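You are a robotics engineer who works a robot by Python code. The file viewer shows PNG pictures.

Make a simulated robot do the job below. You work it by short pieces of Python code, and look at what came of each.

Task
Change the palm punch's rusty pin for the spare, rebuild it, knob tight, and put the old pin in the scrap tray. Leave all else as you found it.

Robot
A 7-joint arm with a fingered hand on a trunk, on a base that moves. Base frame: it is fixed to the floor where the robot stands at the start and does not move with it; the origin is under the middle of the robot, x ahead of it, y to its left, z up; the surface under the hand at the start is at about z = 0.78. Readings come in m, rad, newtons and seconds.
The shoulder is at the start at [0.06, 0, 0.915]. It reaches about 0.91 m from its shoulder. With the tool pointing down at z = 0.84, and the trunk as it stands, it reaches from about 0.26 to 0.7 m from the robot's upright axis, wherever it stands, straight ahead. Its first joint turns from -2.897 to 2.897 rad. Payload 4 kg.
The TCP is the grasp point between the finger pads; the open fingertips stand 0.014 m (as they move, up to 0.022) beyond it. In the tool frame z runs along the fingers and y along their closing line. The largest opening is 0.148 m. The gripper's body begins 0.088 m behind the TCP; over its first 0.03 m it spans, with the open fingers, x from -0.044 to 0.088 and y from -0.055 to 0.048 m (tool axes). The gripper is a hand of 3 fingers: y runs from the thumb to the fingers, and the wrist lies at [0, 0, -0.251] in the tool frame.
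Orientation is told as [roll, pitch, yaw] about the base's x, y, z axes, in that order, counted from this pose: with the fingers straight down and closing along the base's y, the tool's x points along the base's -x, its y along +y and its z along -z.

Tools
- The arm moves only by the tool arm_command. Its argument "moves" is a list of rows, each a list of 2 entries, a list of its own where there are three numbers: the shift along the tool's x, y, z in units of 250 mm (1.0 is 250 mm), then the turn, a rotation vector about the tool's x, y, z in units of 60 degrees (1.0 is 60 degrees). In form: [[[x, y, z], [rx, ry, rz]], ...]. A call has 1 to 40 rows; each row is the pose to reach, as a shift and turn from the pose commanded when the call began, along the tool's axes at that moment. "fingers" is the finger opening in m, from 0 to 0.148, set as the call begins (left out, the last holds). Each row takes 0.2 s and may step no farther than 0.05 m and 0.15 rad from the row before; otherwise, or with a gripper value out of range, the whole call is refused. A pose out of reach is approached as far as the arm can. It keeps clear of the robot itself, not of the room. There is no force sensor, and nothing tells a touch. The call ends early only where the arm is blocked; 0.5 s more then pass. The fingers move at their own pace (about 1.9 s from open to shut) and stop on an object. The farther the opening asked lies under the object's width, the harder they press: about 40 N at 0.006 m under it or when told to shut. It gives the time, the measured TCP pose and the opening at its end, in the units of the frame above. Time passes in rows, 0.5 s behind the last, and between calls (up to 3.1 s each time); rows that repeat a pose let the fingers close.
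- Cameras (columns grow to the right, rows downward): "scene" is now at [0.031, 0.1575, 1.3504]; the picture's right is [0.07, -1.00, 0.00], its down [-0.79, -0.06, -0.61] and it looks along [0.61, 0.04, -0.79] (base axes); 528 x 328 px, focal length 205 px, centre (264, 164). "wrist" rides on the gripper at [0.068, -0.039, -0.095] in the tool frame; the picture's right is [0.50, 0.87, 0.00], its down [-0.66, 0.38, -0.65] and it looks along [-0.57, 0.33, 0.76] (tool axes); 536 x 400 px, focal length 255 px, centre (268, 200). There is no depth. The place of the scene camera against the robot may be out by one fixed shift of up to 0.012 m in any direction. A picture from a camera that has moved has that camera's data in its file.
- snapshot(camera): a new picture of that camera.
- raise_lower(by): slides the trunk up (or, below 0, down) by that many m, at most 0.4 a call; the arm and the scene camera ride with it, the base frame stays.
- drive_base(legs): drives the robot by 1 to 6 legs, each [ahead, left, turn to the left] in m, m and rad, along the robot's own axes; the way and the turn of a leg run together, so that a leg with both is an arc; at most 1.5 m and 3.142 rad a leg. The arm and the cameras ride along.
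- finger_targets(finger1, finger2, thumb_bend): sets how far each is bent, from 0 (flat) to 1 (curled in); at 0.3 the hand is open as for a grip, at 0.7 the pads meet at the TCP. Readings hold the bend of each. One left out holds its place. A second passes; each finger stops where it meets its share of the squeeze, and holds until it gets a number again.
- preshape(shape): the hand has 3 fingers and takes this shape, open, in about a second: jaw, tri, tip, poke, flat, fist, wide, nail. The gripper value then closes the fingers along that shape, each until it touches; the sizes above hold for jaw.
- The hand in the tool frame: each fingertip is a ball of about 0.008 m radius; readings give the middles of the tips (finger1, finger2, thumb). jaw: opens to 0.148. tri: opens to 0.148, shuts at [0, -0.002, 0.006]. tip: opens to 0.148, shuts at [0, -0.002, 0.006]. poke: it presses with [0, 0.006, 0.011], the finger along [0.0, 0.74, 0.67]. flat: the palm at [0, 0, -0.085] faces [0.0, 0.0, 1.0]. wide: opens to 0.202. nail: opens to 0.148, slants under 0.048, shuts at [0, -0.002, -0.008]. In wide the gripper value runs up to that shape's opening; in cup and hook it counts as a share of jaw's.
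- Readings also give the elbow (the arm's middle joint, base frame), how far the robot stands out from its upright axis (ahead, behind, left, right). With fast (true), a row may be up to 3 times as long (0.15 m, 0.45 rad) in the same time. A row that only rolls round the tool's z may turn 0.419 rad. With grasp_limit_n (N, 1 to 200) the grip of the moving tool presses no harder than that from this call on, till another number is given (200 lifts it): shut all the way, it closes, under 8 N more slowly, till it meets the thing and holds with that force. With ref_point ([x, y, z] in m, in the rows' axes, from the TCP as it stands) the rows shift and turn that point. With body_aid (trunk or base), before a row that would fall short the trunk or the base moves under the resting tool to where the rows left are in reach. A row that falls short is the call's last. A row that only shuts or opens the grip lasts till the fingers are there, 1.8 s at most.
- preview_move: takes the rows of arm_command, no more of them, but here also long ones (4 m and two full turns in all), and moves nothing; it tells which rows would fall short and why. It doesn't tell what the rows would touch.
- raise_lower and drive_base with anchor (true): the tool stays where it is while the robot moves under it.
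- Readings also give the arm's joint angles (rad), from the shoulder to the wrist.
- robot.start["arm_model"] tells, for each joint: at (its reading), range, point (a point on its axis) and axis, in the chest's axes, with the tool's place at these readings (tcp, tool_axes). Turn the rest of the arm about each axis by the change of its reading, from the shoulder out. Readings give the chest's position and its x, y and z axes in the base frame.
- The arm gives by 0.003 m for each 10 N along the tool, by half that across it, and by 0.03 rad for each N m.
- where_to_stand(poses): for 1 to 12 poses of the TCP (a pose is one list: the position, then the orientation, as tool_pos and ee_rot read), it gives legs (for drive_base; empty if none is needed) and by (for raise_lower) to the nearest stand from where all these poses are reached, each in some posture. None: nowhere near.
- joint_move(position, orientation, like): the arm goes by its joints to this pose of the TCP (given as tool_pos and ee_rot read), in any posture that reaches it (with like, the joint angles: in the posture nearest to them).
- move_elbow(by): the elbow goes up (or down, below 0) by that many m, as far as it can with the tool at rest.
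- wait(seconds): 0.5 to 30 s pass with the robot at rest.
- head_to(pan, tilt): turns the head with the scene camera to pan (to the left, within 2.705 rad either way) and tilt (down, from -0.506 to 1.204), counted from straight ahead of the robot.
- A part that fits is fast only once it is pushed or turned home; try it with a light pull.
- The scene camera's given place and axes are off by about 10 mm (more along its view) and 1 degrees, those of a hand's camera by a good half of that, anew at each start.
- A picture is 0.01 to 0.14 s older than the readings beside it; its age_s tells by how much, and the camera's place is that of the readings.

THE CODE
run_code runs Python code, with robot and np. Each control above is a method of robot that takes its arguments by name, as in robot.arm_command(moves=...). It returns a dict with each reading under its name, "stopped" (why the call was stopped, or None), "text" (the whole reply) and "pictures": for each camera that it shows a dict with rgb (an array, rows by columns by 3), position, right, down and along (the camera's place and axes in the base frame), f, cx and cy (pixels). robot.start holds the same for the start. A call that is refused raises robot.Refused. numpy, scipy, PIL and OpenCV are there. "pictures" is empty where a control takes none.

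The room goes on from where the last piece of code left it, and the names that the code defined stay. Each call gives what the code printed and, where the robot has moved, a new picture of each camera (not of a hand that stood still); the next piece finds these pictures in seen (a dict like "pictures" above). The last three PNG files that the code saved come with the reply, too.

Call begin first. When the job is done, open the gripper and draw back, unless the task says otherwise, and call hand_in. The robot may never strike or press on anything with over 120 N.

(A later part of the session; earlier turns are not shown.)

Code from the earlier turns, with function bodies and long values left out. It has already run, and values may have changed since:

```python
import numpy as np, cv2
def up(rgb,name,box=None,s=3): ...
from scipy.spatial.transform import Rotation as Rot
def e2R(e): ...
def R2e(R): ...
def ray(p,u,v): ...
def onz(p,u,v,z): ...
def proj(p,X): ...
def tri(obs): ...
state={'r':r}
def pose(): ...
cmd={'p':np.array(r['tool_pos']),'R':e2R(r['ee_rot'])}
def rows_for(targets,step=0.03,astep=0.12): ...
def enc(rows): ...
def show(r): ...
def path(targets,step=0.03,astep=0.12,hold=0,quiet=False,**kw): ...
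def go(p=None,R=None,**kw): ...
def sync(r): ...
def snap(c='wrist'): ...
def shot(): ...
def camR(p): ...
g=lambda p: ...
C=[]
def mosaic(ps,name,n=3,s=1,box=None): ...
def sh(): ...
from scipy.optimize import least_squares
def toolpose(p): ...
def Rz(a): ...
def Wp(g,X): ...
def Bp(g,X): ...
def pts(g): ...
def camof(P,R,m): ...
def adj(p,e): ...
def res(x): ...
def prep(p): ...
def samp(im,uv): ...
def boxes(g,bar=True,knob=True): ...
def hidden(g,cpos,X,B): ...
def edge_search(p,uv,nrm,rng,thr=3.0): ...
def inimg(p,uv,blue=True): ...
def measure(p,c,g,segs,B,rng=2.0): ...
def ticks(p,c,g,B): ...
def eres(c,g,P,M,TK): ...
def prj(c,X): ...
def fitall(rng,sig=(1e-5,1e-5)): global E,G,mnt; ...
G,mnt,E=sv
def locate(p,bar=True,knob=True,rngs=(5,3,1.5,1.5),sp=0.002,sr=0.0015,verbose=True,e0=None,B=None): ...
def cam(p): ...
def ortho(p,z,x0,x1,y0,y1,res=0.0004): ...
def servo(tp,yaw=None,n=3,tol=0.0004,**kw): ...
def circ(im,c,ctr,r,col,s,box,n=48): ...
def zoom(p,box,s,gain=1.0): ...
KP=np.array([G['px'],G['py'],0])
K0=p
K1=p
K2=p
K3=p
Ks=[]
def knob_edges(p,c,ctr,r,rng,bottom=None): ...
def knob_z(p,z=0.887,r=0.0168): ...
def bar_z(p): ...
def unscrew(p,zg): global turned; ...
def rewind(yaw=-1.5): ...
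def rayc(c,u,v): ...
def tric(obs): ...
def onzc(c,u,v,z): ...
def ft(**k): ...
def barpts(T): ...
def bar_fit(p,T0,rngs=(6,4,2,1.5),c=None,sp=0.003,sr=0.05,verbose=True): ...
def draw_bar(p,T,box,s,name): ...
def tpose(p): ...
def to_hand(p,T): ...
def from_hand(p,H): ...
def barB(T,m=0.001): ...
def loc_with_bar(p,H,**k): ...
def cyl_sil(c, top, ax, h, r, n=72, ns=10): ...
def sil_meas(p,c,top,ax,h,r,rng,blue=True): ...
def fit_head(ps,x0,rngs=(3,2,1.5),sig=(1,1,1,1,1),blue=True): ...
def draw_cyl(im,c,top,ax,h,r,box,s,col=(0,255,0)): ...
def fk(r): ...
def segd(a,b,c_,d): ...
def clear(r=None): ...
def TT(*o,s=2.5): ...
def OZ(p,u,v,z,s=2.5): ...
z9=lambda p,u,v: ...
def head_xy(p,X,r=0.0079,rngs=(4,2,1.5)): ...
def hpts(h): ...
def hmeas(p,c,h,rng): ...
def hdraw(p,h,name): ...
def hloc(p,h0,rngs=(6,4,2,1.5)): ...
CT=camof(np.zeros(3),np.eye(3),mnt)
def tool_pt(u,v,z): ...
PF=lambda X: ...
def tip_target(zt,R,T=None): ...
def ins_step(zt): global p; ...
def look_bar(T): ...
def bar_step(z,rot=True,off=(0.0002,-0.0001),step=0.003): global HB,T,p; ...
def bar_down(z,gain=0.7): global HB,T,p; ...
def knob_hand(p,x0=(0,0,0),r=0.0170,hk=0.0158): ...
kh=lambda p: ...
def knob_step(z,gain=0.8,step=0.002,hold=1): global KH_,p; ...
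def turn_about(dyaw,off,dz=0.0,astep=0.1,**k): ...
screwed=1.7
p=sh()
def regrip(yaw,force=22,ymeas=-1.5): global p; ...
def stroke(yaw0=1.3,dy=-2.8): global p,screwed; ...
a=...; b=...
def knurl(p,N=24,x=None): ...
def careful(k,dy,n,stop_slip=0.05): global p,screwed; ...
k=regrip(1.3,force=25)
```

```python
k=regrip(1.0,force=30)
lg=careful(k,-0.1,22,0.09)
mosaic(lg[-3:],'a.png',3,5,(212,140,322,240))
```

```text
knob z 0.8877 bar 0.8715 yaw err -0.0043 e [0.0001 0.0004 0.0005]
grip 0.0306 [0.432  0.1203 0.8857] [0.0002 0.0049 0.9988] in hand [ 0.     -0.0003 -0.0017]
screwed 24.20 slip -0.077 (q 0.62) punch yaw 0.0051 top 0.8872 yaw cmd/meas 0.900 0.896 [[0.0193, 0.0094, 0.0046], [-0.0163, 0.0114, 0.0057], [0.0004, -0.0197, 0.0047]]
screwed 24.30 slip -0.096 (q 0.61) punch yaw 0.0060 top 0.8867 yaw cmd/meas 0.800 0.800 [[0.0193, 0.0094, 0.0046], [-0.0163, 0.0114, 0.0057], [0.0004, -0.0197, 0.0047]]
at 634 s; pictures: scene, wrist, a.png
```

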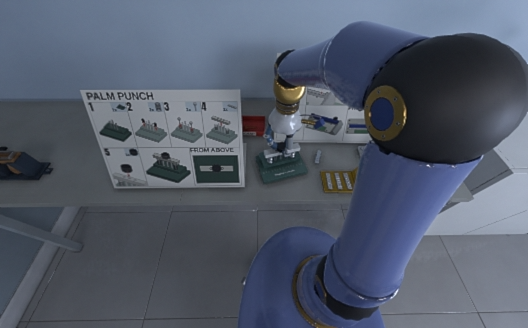

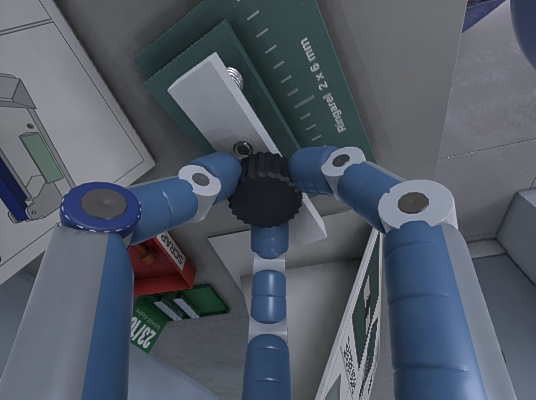

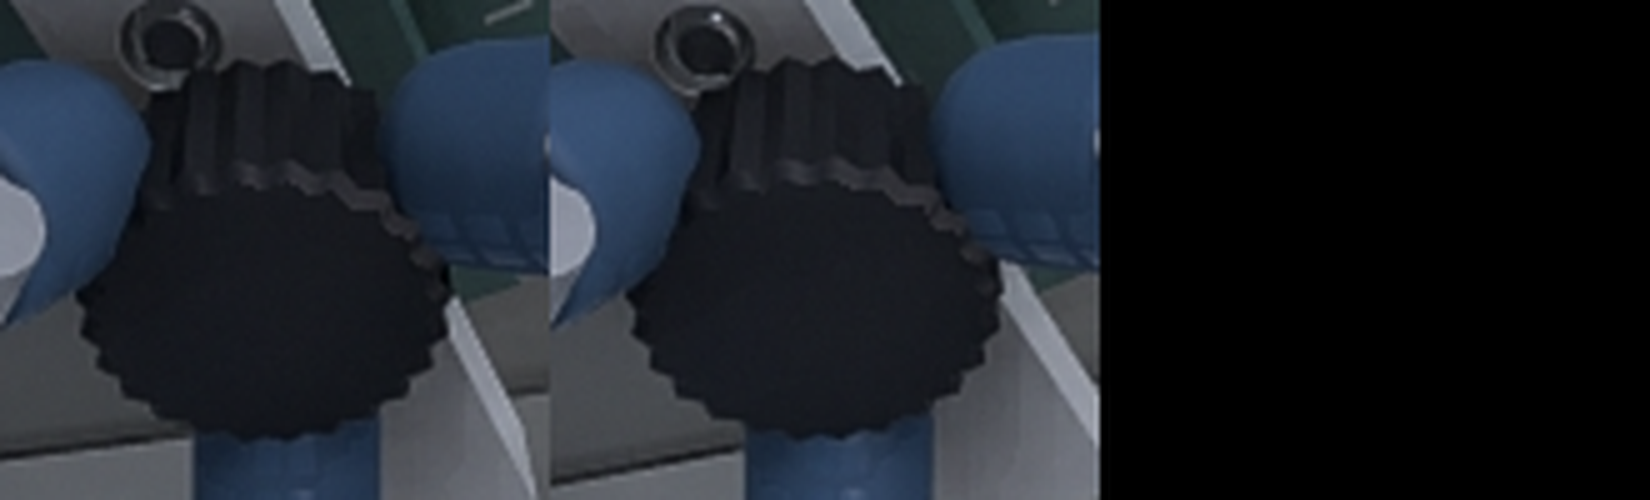

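```python
lg=careful(k,-0.08,14,0.22)
mosaic(lg[-3:],'a.png',3,5,(212,140,322,240))
```

```text
screwed 24.38 slip 0.011 (q 0.57) punch yaw 0.0099 top 0.8870 yaw cmd/meas 0.720 0.720 [[0.0193, 0.0094, 0.0046], [-0.0173, 0.0117, 0.0055], [0.0004, -0.0197, 0.0047]]
screwed 24.46 slip 0.035 (q 0.63) punch yaw 0.0069 top 0.8869 yaw cmd/meas 0.640 0.641 [[0.0183, 0.0099, 0.0053], [-0.0174, 0.0107, 0.005], [0.0004, -0.0197, 0.0047]]
screwed 24.54 slip 0.030 (q 0.66) punch yaw 0.0053 top 0.8871 yaw cmd/meas 0.560 0.563 [[0.0183, 0.0099, 0.0053], [-0.0174, 0.0107, 0.005], [0.0004, -0.0197, 0.0047]]
screwed 24.62 slip 0.037 (q 0.64) punch yaw 0.0052 top 0.8872 yaw cmd/meas 0.480 0.483 [[0.0183, 0.0099, 0.0053], [-0.0174, 0.0107, 0.005], [0.0004, -0.0197, 0.0047]]
screwed 24.70 slip 0.036 (q 0.63) punch yaw 0.0057 top 0.8869 yaw cmd/meas 0.400 0.401 [[0.0183, 0.0099, 0.0053], [-0.0174, 0.0107, 0.005], [0.0004, -0.0211, 0.0048]]
screwed 24.78 slip 0.033 (q 0.65) punch yaw 0.0059 top 0.8867 yaw cmd/meas 0.320 0.322 [[0.0183, 0.0099, 0.0053], [-0.0174, 0.0107, 0.005], [0.0, -0.0203, 0.0053]]
screwed 24.86 slip 0.033 (q 0.67) punch yaw 0.0003 top 0.8868 yaw cmd/meas 0.240 0.242 [[0.0183, 0.0099, 0.0053], [-0.0174, 0.0107, 0.005], [0.0, -0.0203, 0.0053]]
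screwed 24.94 slip 0.033 (q 0.69) punch yaw 0.0010 top 0.8867 yaw cmd/meas 0.160 0.166 [[0.0183, 0.0099, 0.0053], [-0.0174, 0.0107, 0.005], [0.0, -0.0203, 0.0053]]
screwed 25.02 slip 0.032 (q 0.71) punch yaw 0.0028 top 0.8868 yaw cmd/meas 0.080 0.086 [[0.0183, 0.0099, 0.0053], [-0.0174, 0.0107, 0.005], [0.0, -0.0203, 0.0053]]
screwed 25.10 slip 0.025 (q 0.65) punch yaw 0.0000 top 0.8869 yaw cmd/meas 0.000 0.007 [[0.0183, 0.0099, 0.0053], [-0.0174, 0.0107, 0.005], [0.0, -0.0203, 0.0053]]
screwed 25.18 slip 0.033 (q 0.63) punch yaw -0.0019 top 0.8866 yaw cmd/meas -0.080 -0.070 [[0.0183, 0.0099, 0.0053], [-0.0178, 0.0093, 0.0055], [0.0, -0.0215, 0.0055]]
screwed 25.26 slip 0.036 (q 0.72) punch yaw -0.0009 top 0.8866 yaw cmd/meas -0.160 -0.155 [[0.0183, 0.0099, 0.0053], [-0.0178, 0.0093, 0.0055], [0.0, -0.0215, 0.0055]]
screwed 25.34 slip 0.024 (q 0.71) punch yaw -0.0007 top 0.8865 yaw cmd/meas -0.240 -0.229 [[0.0183, 0.0099, 0.0053], [-0.0178, 0.0093, 0.0055], [0.0, -0.0215, 0.0055]]
screwed 25.42 slip -0.018 (q 0.69) punch yaw -0.0005 top 0.8867 yaw cmd/meas -0.320 -0.305 [[0.0195, 0.009, 0.0045], [-0.0174, 0.0107, 0.0051], [0.0, -0.0215, 0.0055]]
at 644 s; pictures: scene, wrist, a.png
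```

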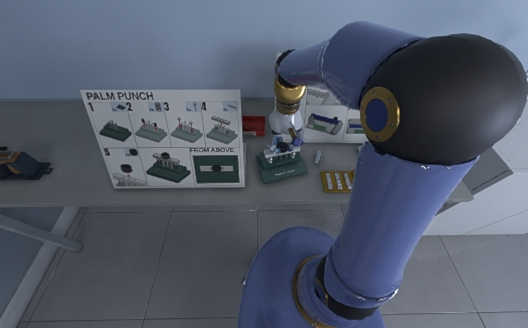

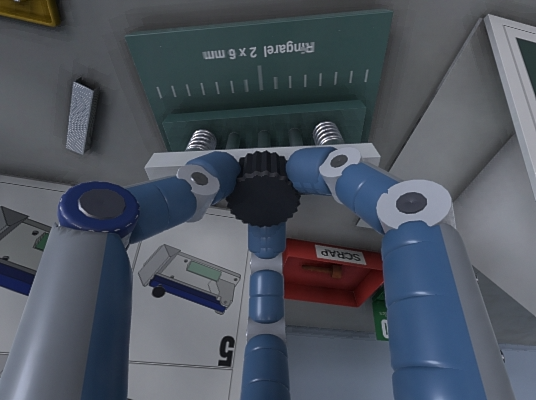

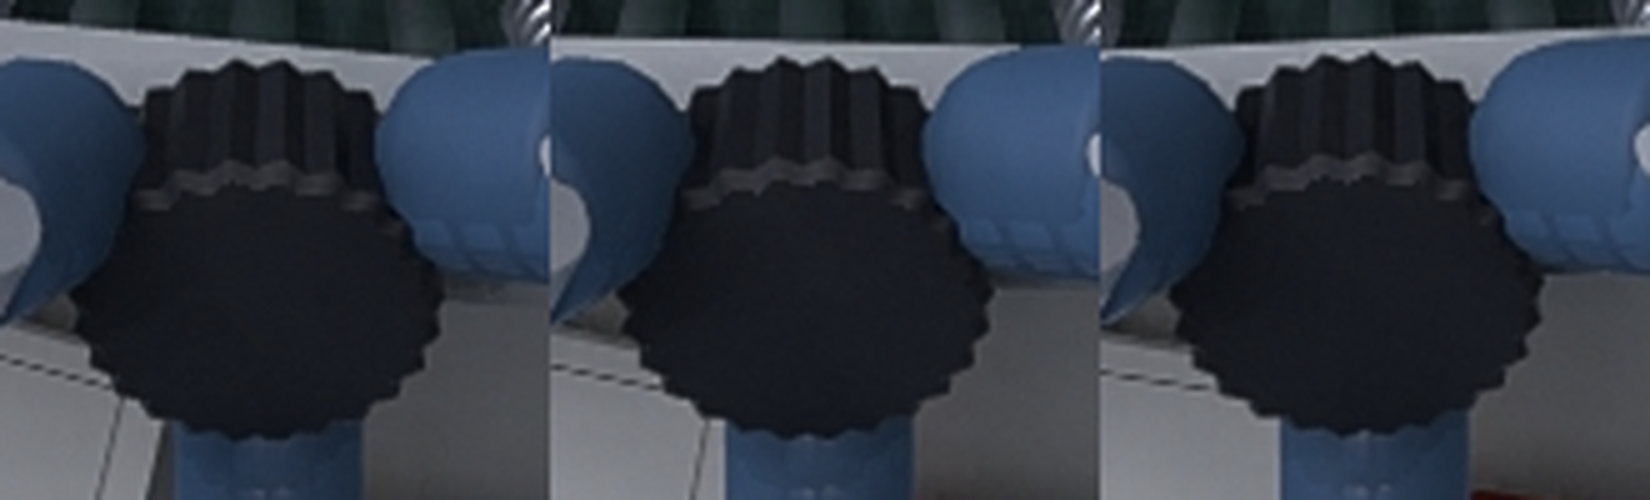

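```python
lg=careful(k,-0.06,10,0.30)
mosaic(lg[-3:],'a.png',3,5,(212,140,322,240))
```

```text
screwed 25.48 slip 0.001 (q 0.69) punch yaw 0.0005 top 0.8868 yaw cmd/meas -0.380 -0.373 [[0.0195, 0.009, 0.0045], [-0.0174, 0.0107, 0.0051], [0.0, -0.0215, 0.0055]]
screwed 25.54 slip -0.003 (q 0.69) punch yaw 0.0028 top 0.8868 yaw cmd/meas -0.440 -0.425 [[0.0195, 0.009, 0.0045], [-0.0174, 0.0107, 0.0051], [0.0, -0.0215, 0.0055]]
screwed 25.60 slip -0.004 (q 0.68) punch yaw 0.0028 top 0.8867 yaw cmd/meas -0.500 -0.487 [[0.0181, 0.0089, 0.0047], [-0.017, 0.0094, 0.0053], [0.0, -0.0215, 0.0055]]
screwed 25.66 slip 0.002 (q 0.64) punch yaw 0.0008 top 0.8866 yaw cmd/meas -0.560 -0.545 [[0.0181, 0.0089, 0.0047], [-0.017, 0.0094, 0.0053], [0.0, -0.0215, 0.0055]]
screwed 25.72 slip -0.010 (q 0.62) punch yaw 0.0024 top 0.8868 yaw cmd/meas -0.620 -0.604 [[0.0181, 0.0089, 0.0047], [-0.017, 0.0094, 0.0053], [0.0, -0.0215, 0.0055]]
screwed 25.78 slip -0.001 (q 0.54) punch yaw 0.0021 top 0.8868 yaw cmd/meas -0.680 -0.667 [[0.0181, 0.0089, 0.0047], [-0.017, 0.0094, 0.0053], [0.0, -0.0215, 0.0055]]
screwed 25.84 slip 0.005 (q 0.58) punch yaw 0.0011 top 0.8866 yaw cmd/meas -0.740 -0.723 [[0.018, 0.0101, 0.0058], [-0.0183, 0.0099, 0.0056], [0.0, -0.0215, 0.0055]]
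screwed 25.90 slip -0.007 (q 0.55) punch yaw 0.0032 top 0.8866 yaw cmd/meas -0.800 -0.785 [[0.018, 0.0101, 0.0058], [-0.0167, 0.01, 0.005], [0.0, -0.0215, 0.0055]]
screwed 25.96 slip -0.022 (q 0.50) punch yaw 0.0013 top 0.8861 yaw cmd/meas -0.860 -0.843 [[0.0181, 0.0085, 0.005], [-0.0167, 0.01, 0.005], [0.0, -0.0215, 0.0055]]
screwed 26.02 slip -0.033 (q 0.58) punch yaw 0.0001 top 0.8862 yaw cmd/meas -0.920 -0.902 [[0.0181, 0.0085, 0.005], [-0.0167, 0.01, 0.005], [0.0, -0.0215, 0.0055]]
at 653 s; pictures: scene, wrist, a.png
```

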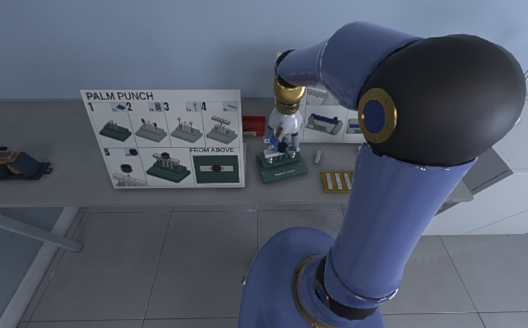

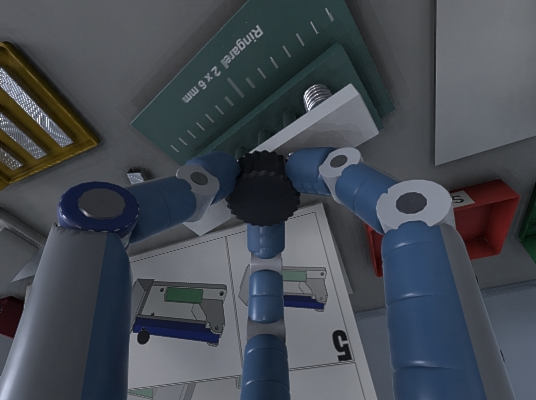

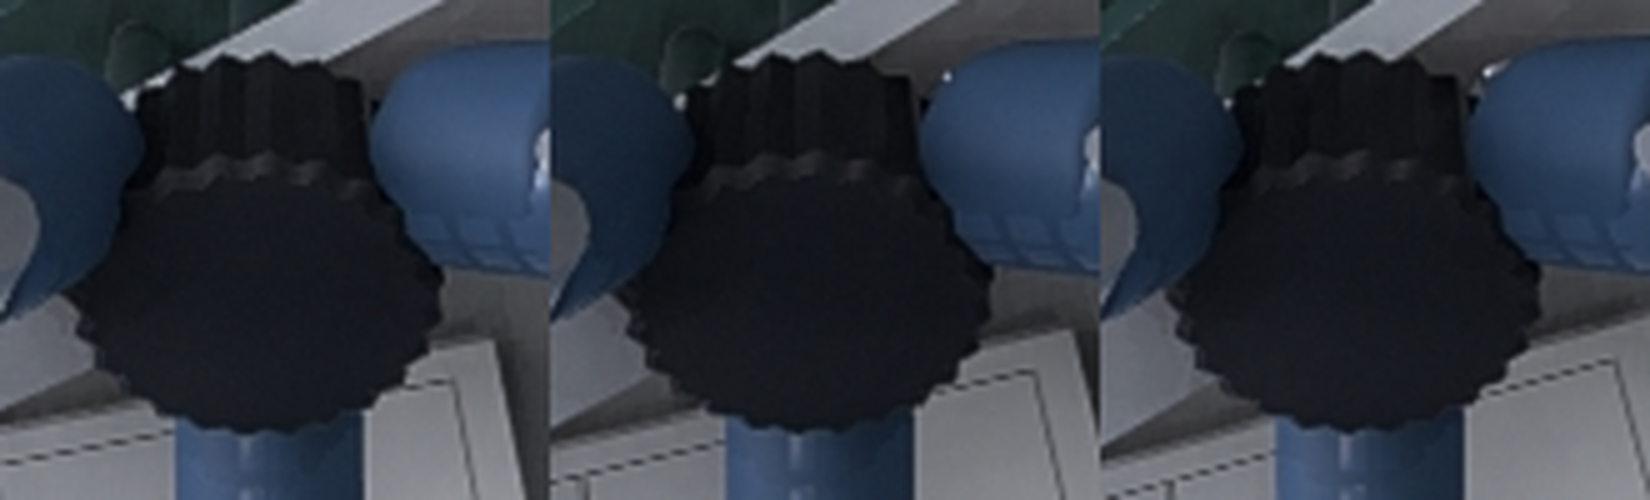

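```python
lg=careful(k,-0.06,10,0.25)
mosaic(lg[-3:],'a.png',3,5,(212,140,322,240))
```

```text
screwed 26.08 slip -0.014 (q 0.57) punch yaw 0.0019 top 0.8858 yaw cmd/meas -0.980 -0.965 [[0.0186, 0.0091, 0.0053], [-0.0171, 0.0109, 0.0047], [0.0, -0.0215, 0.0055]]
screwed 26.14 slip -0.016 (q 0.52) punch yaw 0.0034 top 0.8856 yaw cmd/meas -1.040 -1.022 [[0.0186, 0.0091, 0.0053], [-0.0171, 0.0109, 0.0047], [0.0, -0.0215, 0.0055]]
screwed 26.20 slip -0.028 (q 0.53) punch yaw 0.0016 top 0.8859 yaw cmd/meas -1.100 -1.084 [[0.0186, 0.0091, 0.0053], [-0.0171, 0.0109, 0.0047], [0.0, -0.0215, 0.0055]]
screwed 26.26 slip -0.027 (q 0.53) punch yaw 0.0001 top 0.8860 yaw cmd/meas -1.160 -1.144 [[0.0185, 0.0089, 0.0054], [-0.0171, 0.0109, 0.0047], [0.0, -0.0215, 0.0055]]
screwed 26.32 slip -0.052 (q 0.50) punch yaw 0.0049 top 0.8860 yaw cmd/meas -1.220 -1.201 [[0.0188, 0.0092, 0.0048], [-0.0171, 0.0109, 0.0047], [0.0, -0.0215, 0.0055]]
screwed 26.38 slip -0.064 (q 0.53) punch yaw 0.0059 top 0.8856 yaw cmd/meas -1.280 -1.263 [[0.0185, 0.0084, 0.0056], [-0.0171, 0.0109, 0.0047], [0.0, -0.0215, 0.0055]]
screwed 26.44 slip -0.077 (q 0.49) punch yaw 0.0062 top 0.8859 yaw cmd/meas -1.340 -1.319 [[0.0185, 0.0084, 0.0056], [-0.0171, 0.0109, 0.0047], [0.0, -0.0215, 0.0055]]
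screwed 26.50 slip -0.099 (q 0.47) punch yaw 0.0023 top 0.8859 yaw cmd/meas -1.400 -1.377 [[0.0189, 0.0088, 0.0052], [-0.016, 0.011, 0.0052], [0.0005, -0.0225, 0.0053]]
screwed 26.56 slip -0.155 (q 0.09) punch yaw -0.0119 top 0.8857 yaw cmd/meas -1.460 -1.456 [[0.0064, 0.017, 0.0017], [-0.0091, -0.016, -0.0065], [0.0004, -0.0105, -0.0002]]
screwed 26.62 slip -0.214 (q 0.11) punch yaw 0.0157 top 0.8970 yaw cmd/meas -1.520 -1.525 [[0.0161, 0.0092, 0.0075], [-0.0106, -0.0123, -0.0019], [0.0007, -0.0115, 0.004]]
at 662 s; pictures: scene, wrist, a.png
```

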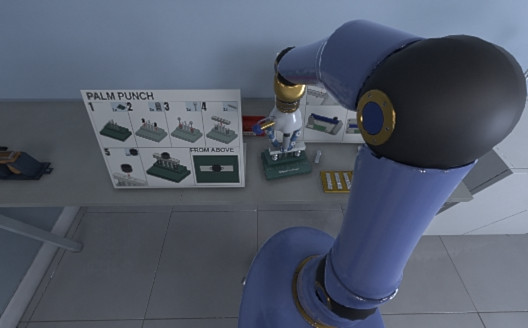

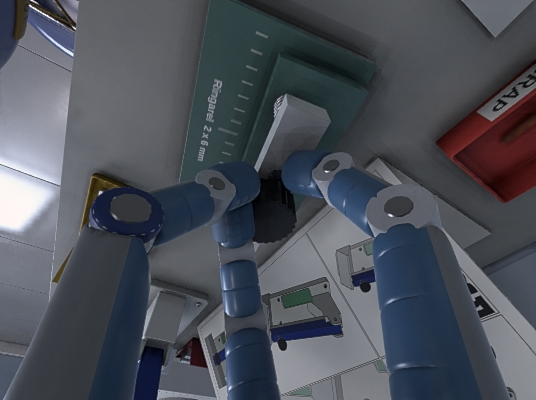

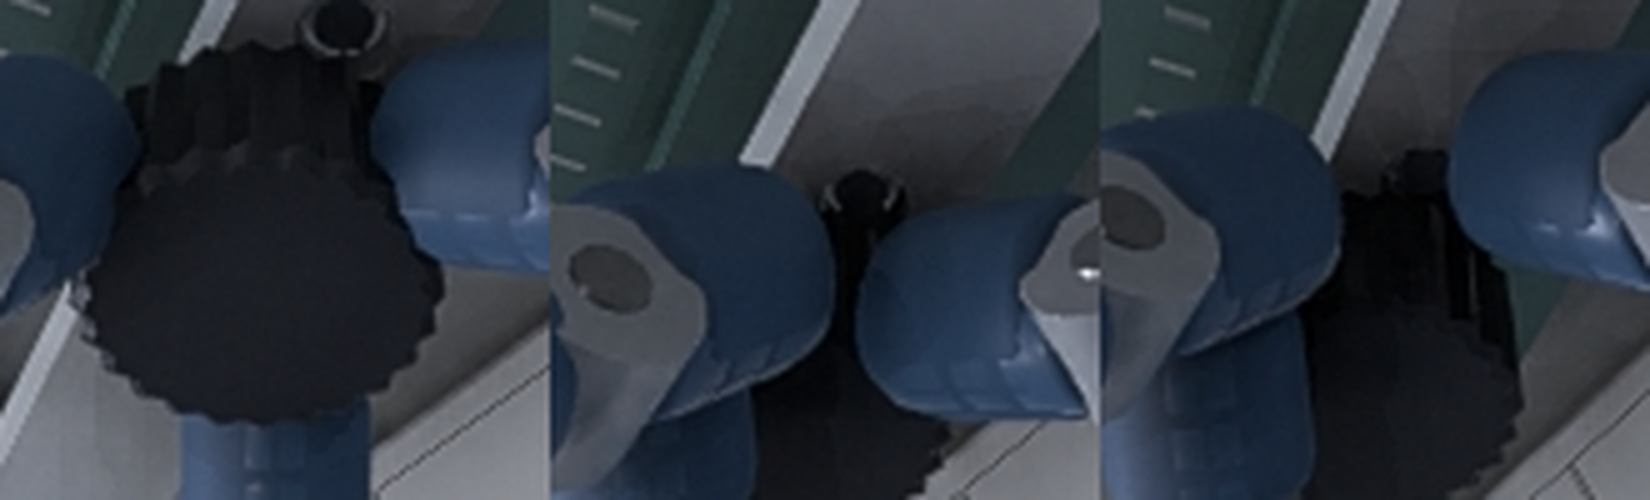

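```python
print(state['r']['text'])
up(seen['scene']['rgb'],'a.png',(235,105,335,195),12)
up(seen['wrist']['rgb'],'b.png',(140,0,420,300),4.5)
mosaic(lg[-3:],'c.png',3,2,(140,0,420,300))
CUR=dict(seen['wrist']); print(CUR['position'],lg[-1]['position'],lg[-3]['position'])
```

```text
time: 661.9
tool_pos: [0.4332, 0.1208, 0.8918]
ee_rot: [0.002, -0.007, -1.525]
width: 0.0146
shape: jaw
bend: [0.63, 0.73, 0.66]
fingertips: [[0.0161, 0.0092, 0.0075], [-0.0106, -0.0123, -0.0019], [0.0007, -0.0115, 0.004]]
joint angles: [-0.405, 0.162, -0.171, 1.932, 0.026, 1.051, 0.169]
elbow: [0.1392, 0.0547, 1.269]
joints allow a turn about the tool's z of: [2.967, -3.142]
trunk travel left (down, up): [-0.38, 0.21]
robot x, y, heading: [-0.0074, 0.0293, -0.004]
stands out: [0.485, 0.289, 0.33, 0.291]
chest position: [-0.0035, 0.0279, 0.9446]
chest axes: [[1.0, -0.007, 0.0007], [0.007, 1.0, -0.0007], [-0.0007, 0.0007, 1.0]]
head pan, tilt: [0.0, 0.949]
[0.3886 0.1869 0.9863] [0.3886 0.1869 0.9863] [0.3824 0.1775 0.9813]
at 662 s; pictures: a.png, b.png, c.png
```

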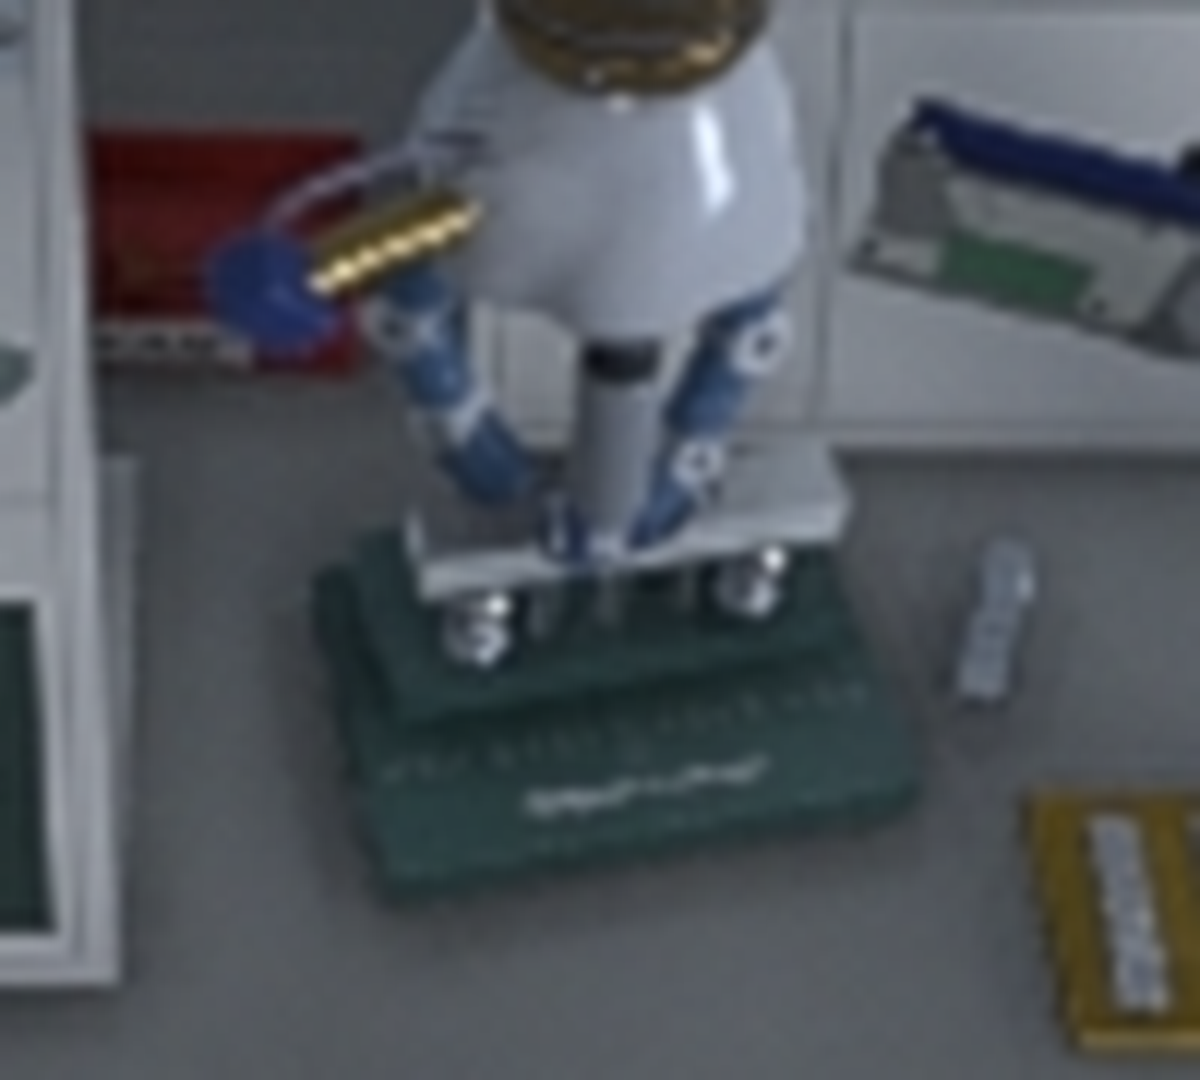

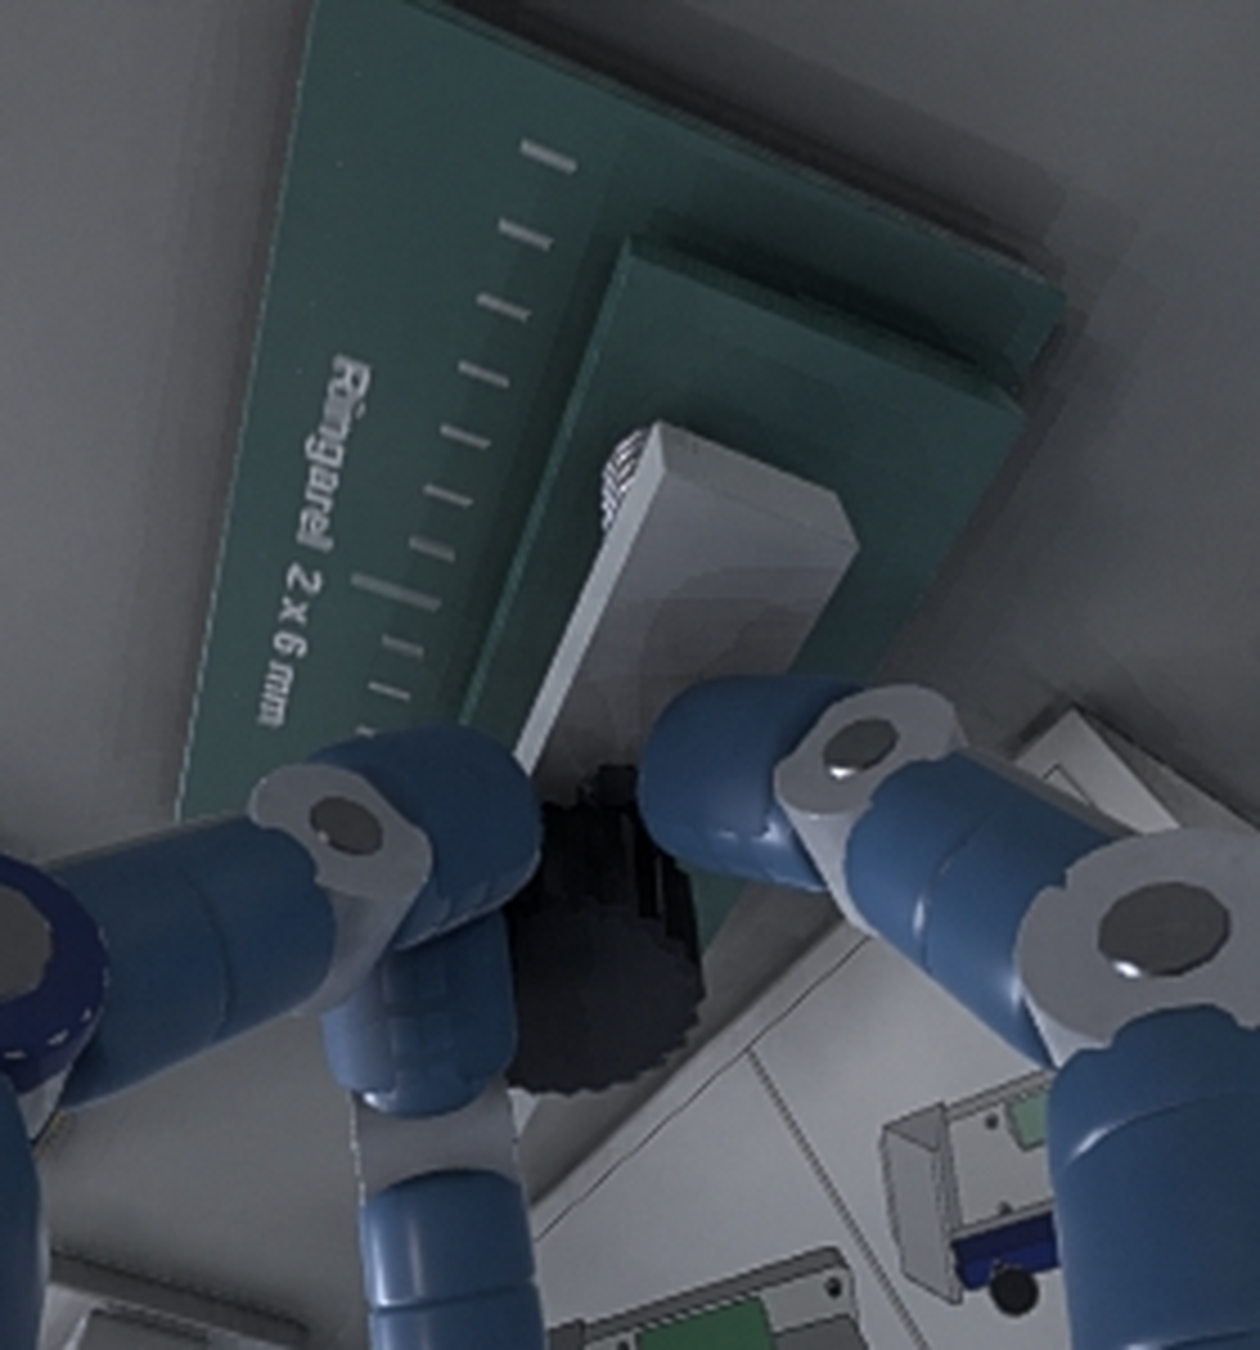

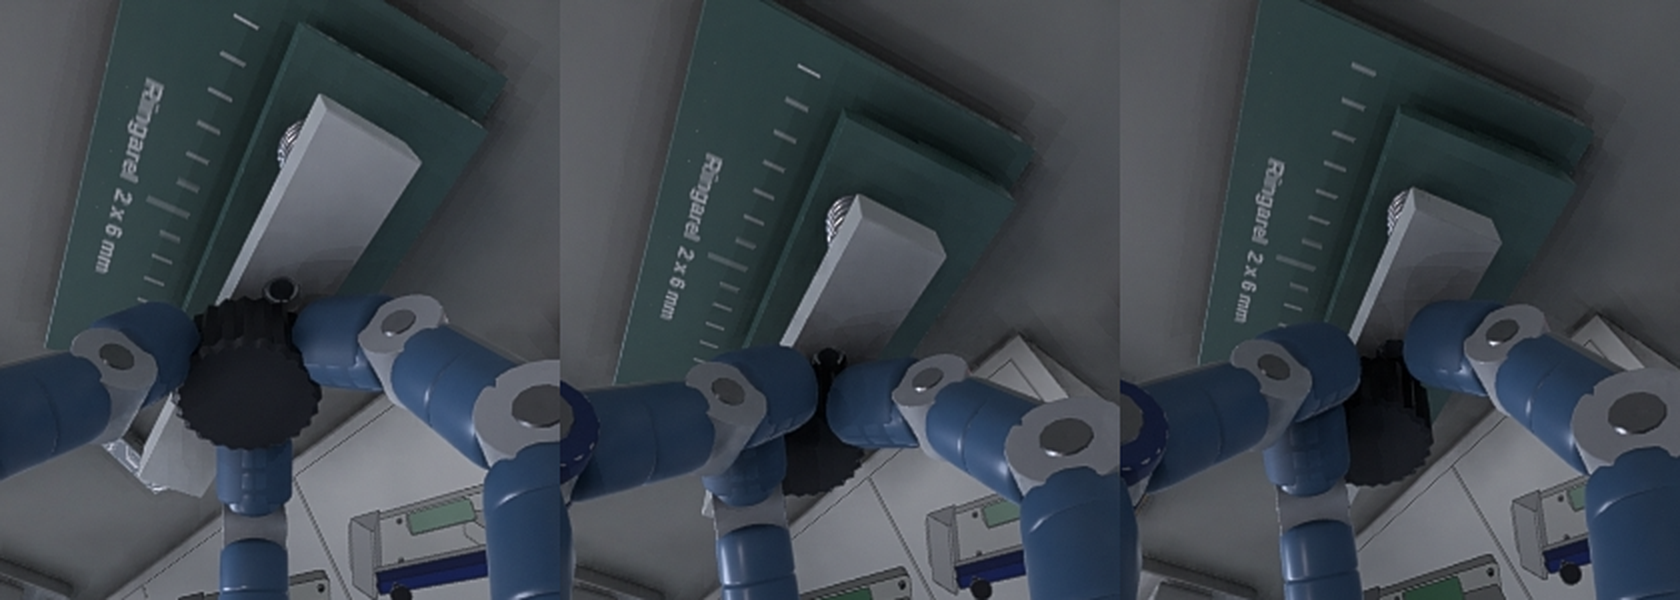

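```python
p=lg[-1]; c=camof(p['P'],p['R'],mnt); P=pts(G)
ck=dict(dFL=(628,255),dBL=(1025,412),bBL=(1068,297),uFL=(665,470),uBL=(860,546),kL=(548,156))
o=KP+[0,0,0.78]
def f(x): return np.concatenate([prj(c,Rot.from_rotvec(x[3:]).apply(P[n]-o)+o+x[:3])-[140+u/4.5,v/4.5] for n,(u,v) in ck.items()]+[prj(c,Rot.from_rotvec(x[3:]).apply(Wp(G,[G['tx'],-2*G['tp'],G['zb']])-o)+o+x[:3])-[140+389/4.5,692/4.5]])
s=least_squares(f,np.zeros(6)); print(s.x,s.fun)
s2=least_squares(lambda y:f(np.r_[y[:2],0,0,0,y[2]]),np.zeros(3)); print(s2.x,s2.fun)
print('tips',[p['P']+p['R']@t for t in state['r']['fingertips']],'knob',KP+np.r_[s2.x[:2],0],cmd['p'],p['P'])
```

```text
[ 0.0093 -0.0162 -0.0001  0.001   0.0197 -0.0705] [ 2.0979  0.3674  1.0072  1.004  -1.0552 -0.8435 -0.6838  0.3357 -0.0114
 -0.672  -1.0495 -0.0003 -0.3115 -0.2211]
[ 0.0104 -0.0163 -0.0692] [ 2.4065  0.5886  1.6192  1.5895 -0.094   0.0356 -2.0269 -0.8883 -1.1096
 -1.5196 -0.18    0.6871  0.5374  0.1547]
tips [array([0.4407, 0.137 , 0.8842]), array([0.4204, 0.1094, 0.8938]), array([0.4207, 0.1207, 0.8878])] knob [0.4428 0.1037 0.    ] [0.4329 0.1197 0.886 ] [0.4322 0.1205 0.8918]
at 662 s; pictures: none, as the robot has not moved
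```

```python
r=go(cmd['p']+[0,0,0.03],step=0.004,hold=1); print(r['fingertips'])
r=go(fingers=0.06,hold=3); print(r['fingertips'])
G_orig=dict(G); KP_orig=KP.copy()
G['px']+=0.0104; G['py']-=0.0163; G['psi']-=0.069
go([0.41,0.10,0.935],e2R([0,0,-0.3]),hold=2,fingers=0.085); R1=sh()
up(R1['rgb'],'a.png',(150,40,390,220),6)
```

```text
t 664.7 pos [0.4336 0.121  0.9178] rot [ 0.002 -0.005 -1.52 ] w 0.0195 stopped None q [-0.405, 0.136, -0.169, 1.881, 0.019, 1.126, 0.171]
[[0.0168, 0.0092, 0.0065], [-0.0159, 0.0091, 0.0058], [-0.0001, -0.0184, 0.0058]]
t 666.3 pos [0.4335 0.1209 0.9178] rot [ 0.002 -0.005 -1.52 ] w 0.0593 stopped None q [-0.405, 0.136, -0.169, 1.881, 0.019, 1.126, 0.171]
[[0.0328, 0.0187, 0.0055], [-0.0322, 0.0187, 0.0059], [0.0001, -0.0373, 0.0053]]
t 669.0 pos [0.4112 0.1008 0.9369] rot [ 0.002 -0.003 -0.299] w 0.0843 stopped None q [-0.314, 0.037, -0.108, 1.936, 0.003, 1.164, -1.073]
at 669 s; pictures: scene, wrist, a.png
```

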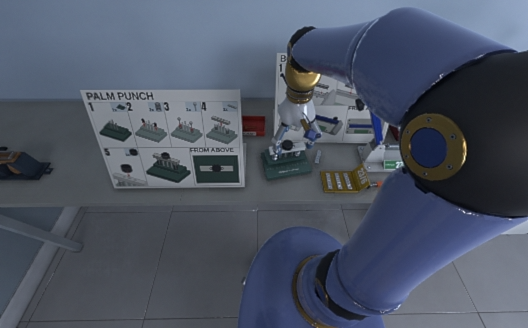

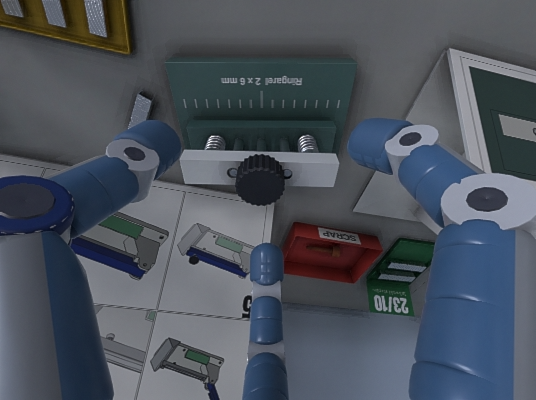

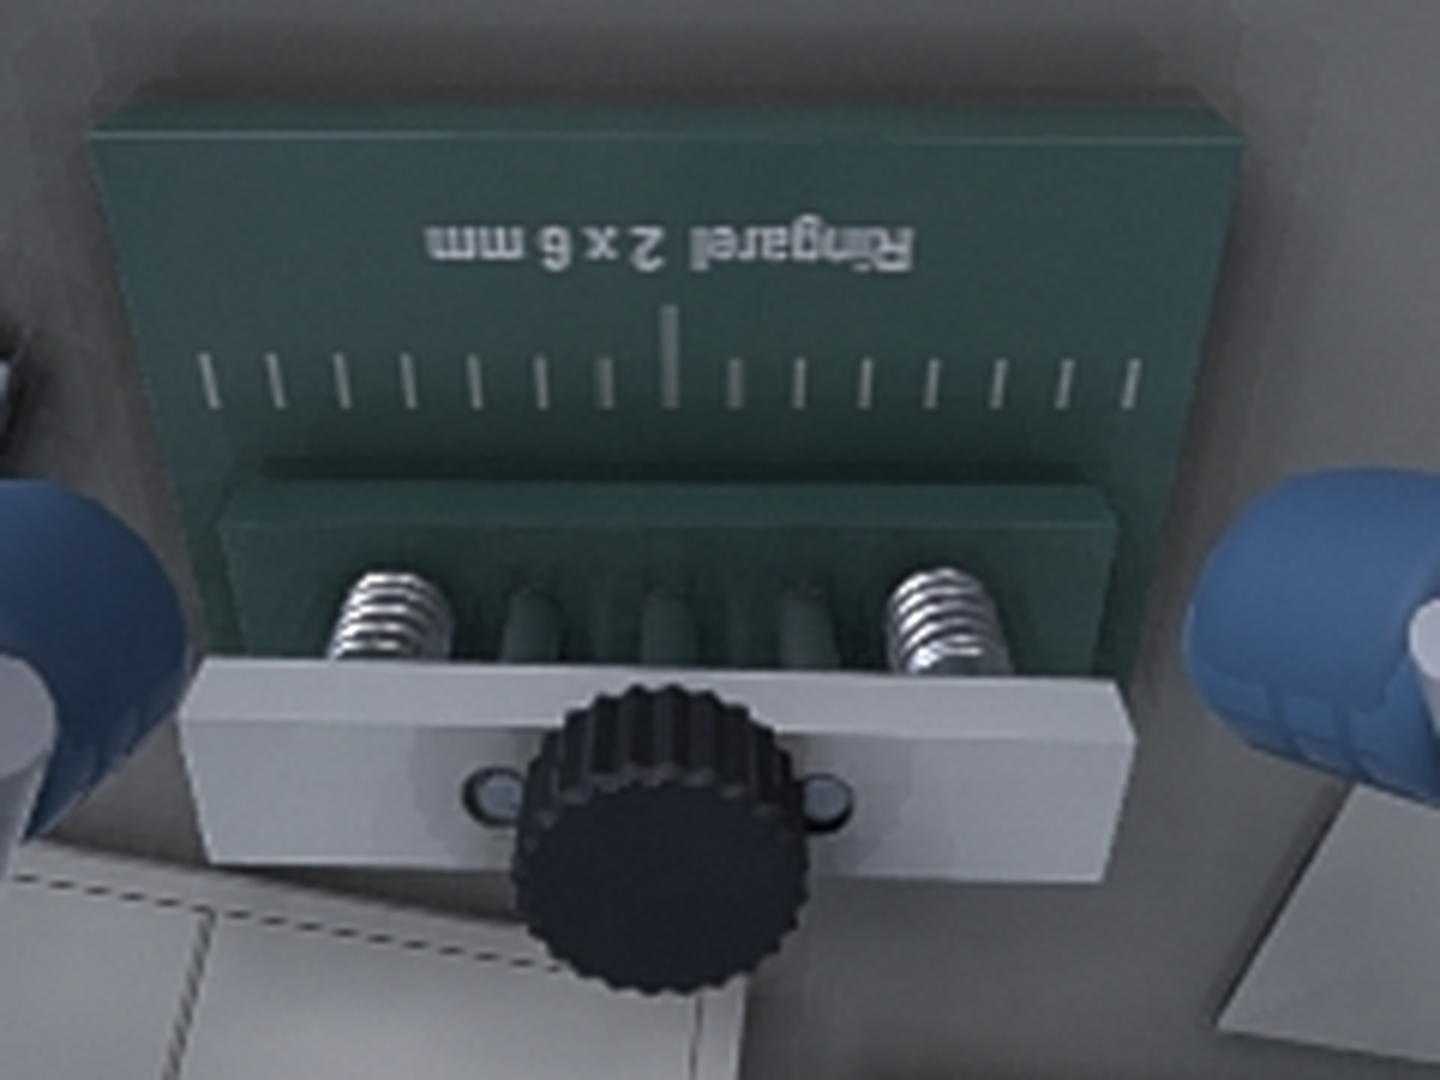

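```python
def refit_punch(ps):
    for it in range(2):
        ds=[]
        for q in ps:
            locate(q,bar=False,sp=0.01,sr=0.004,verbose=False,rngs=(6,4,2,1.5)); e=q['e']
            R=Rot.from_rotvec([0,0,-e[5]]).as_matrix(); o=np.array([G['px'],G['py'],0]); o2=q['P']+R@(o-q['LP']); ds.append([o2[0]-o[0],o2[1]-o[1],-e[5]])
        d=np.mean(ds,0); G['px']+=d[0];G['py']+=d[1];G['psi']+=d[2]; print(np.round(ds,4).tolist())
    KP[:2]=G['px'],G['py']; print('punch',KP,G['psi'],'moved',KP-KP_orig,G['psi']-G_orig['psi'])
refit_punch([R1]); cmd['p']=R1['P'].copy()
dpsi=G['psi']-G_orig['psi']
go(KP+[0,0,0.93],e2R([0,0,-1.5+dpsi]),fingers=0.055)
MS=[]
for i in range(5):
    go(KP+[0.0005*(-1)**i,0,0.912+0.001*(i%3-1)],hold=2,quiet=True); q=sh(); locate(q,bar=False,verbose=False); MS.append(q); print('knob z %.5f bar %.5f'%(knob_z(q,0.887),bar_z(q)),q['e'])
Gn=dict(G); KPn=KP.copy(); G.update(G_orig); KP[:]=KP_orig; locate(K0,bar=False,verbose=False); print('start %.5f %.5f'%(knob_z(K0,0.887),bar_z(K0))); G.update(Gn); KP[:]=KPn
bar_fit(MS[-1],(KP+[0,0,0.8633],Rz(G['psi'])),rngs=(3,2,1.5))
mosaic([K0,MS[-1]],'a.png',2,5,(190,70,350,230))
```

```text
[[-0.0009, 0.0002, -0.0081]]
[[-0.0, 0.0, -0.0002]]
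punch [0.4419 0.1039 0.    ] 0.207977451446878 moved [ 0.0095 -0.0161  0.    ] -0.07732294861674185
t 671.6 pos [0.4417 0.1036 0.9307] rot [-0.001 -0.005 -1.578] w 0.0546 stopped None q [-0.349, 0.136, -0.159, 1.841, 0.017, 1.169, 0.185]
knob z 0.88719 bar 0.87285 [-0.0003  0.0017  0.0002 -0.0002  0.0001 -0.0066]
knob z 0.88729 bar 0.87245 [ 0.      0.0008 -0.0001 -0.      0.0002 -0.0076]
knob z 0.88710 bar 0.87242 [ 0.0006  0.0016 -0.0003 -0.0002  0.0001 -0.0077]
knob z 0.88719 bar 0.87236 [ 0.0005  0.0006 -0.0004  0.0003  0.0001 -0.0084]
knob z 0.88715 bar 0.87241 [-0.      0.0016 -0.0001  0.0001  0.0001 -0.0068]
start 0.88725 0.87021
bar in punch frame [-0.0006 -0.0002  0.8641] rot [ 0.0124  0.0202 -0.0249] n 90 c/n 0.13
at 675 s; pictures: scene, wrist, a.png
```

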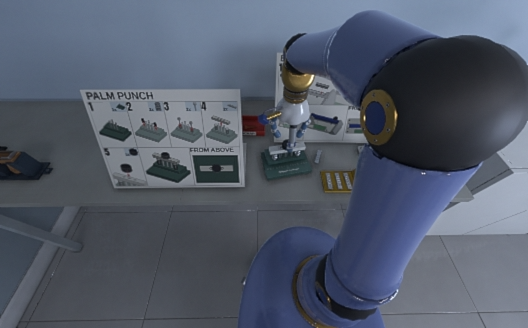

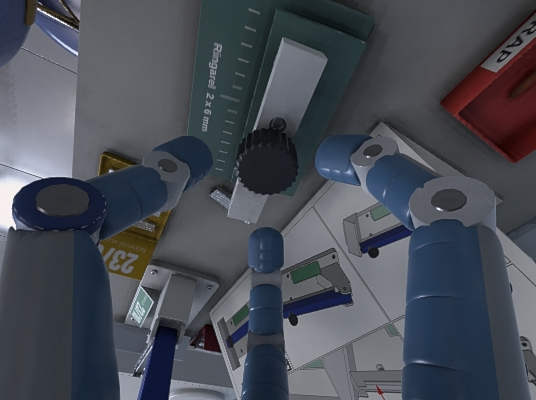

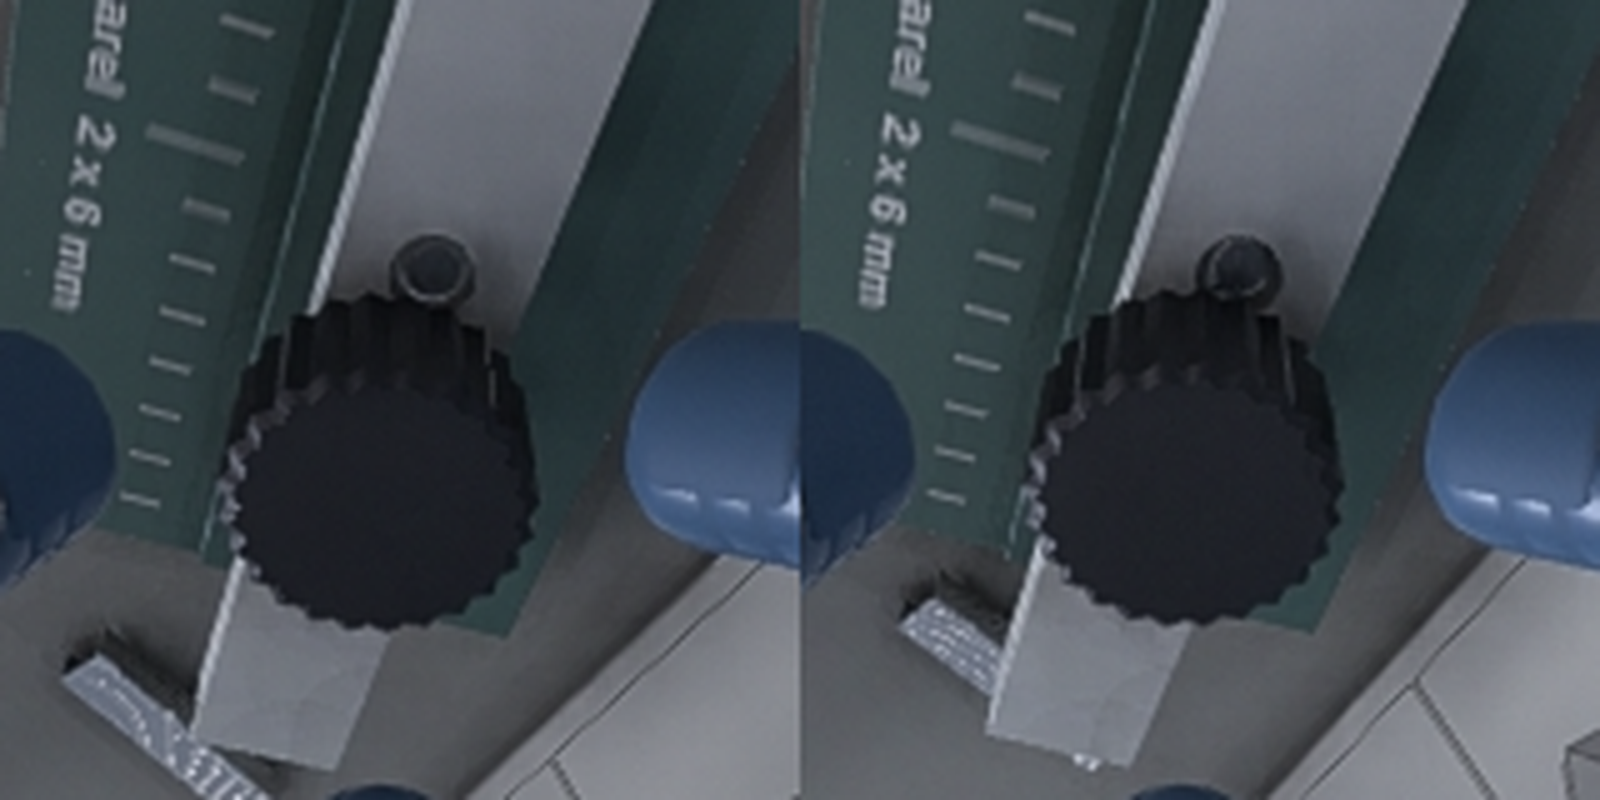

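```python
go(KP+[0,0,0.95],fingers=0.09)
olds=[C[i] for i in (0,1,2,6,7)]+[C[13]]; news=[]
for q in olds:
    yaw=R2e(q['cR'])[2]+dpsi; pos=KP+Rz(dpsi)@(q['P']-KP_orig)
    go(cmd['p']*[1,1,0]+[0,0,0.95],e2R([0,0,yaw]),astep=0.14,quiet=True); go(pos,hold=2,quiet=True); n=sh(); locate(n,bar=False,verbose=False); news.append(n)
zn=[knob_z(n,0.887) for n in news]; bn=[bar_fit(n,(KP+[0,0,0.8633],Rz(G['psi'])),rngs=(3,2,1.5)) for n in news]
G.update(G_orig); KP[:]=KP_orig; zo=[]
for q in olds: locate(q,bar=False,verbose=False); zo.append(knob_z(q,0.887))
G.update(Gn); KP[:]=KPn
print(np.array(zo),np.array(zn),(np.array(zn)-zo)*1000,np.mean(np.array(zn)-zo)*1000)
mosaic([C[13],news[-1]],'a.png',2,4.5,(180,130,370,260))
```

```text
t 676.0 pos [0.442  0.1032 0.9501] rot [ 0.    -0.006 -1.575] w 0.089 stopped None q [-0.422, 0.124, -0.241, 1.792, 0.026, 1.23, 0.173]
bar in punch frame [-0.0001 -0.0005  0.8631] rot [-0.003   0.0097 -0.0284] n 167 c/n 0.14
bar in punch frame [ 0.     -0.0005  0.8627] rot [ 0.0028  0.0073 -0.0253] n 157 c/n 0.16
bar in punch frame [-0.0001 -0.0004  0.8628] rot [-0.007   0.0129 -0.0218] n 142 c/n 0.14
bar in punch frame [ 0.0002 -0.0004  0.8625] rot [ 0.002   0.0143 -0.0231] n 171 c/n 0.12
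bar in punch frame [-0.0006  0.0001  0.8647] rot [ 0.0251  0.0082 -0.0228] n 103 c/n 0.18
bar in punch frame [ 0.0008 -0.0006  0.8626] rot [ 0.0016  0.0047 -0.0202] n 142 c/n 0.11
[0.8876 0.8877 0.8873 0.8876 0.886  0.8876] [0.8876 0.8874 0.8872 0.8872 0.8859 0.8873] [-0.0529 -0.2653 -0.1118 -0.3883 -0.0759 -0.2154] -0.18494693690498018
at 692 s; pictures: scene, wrist, a.png
```

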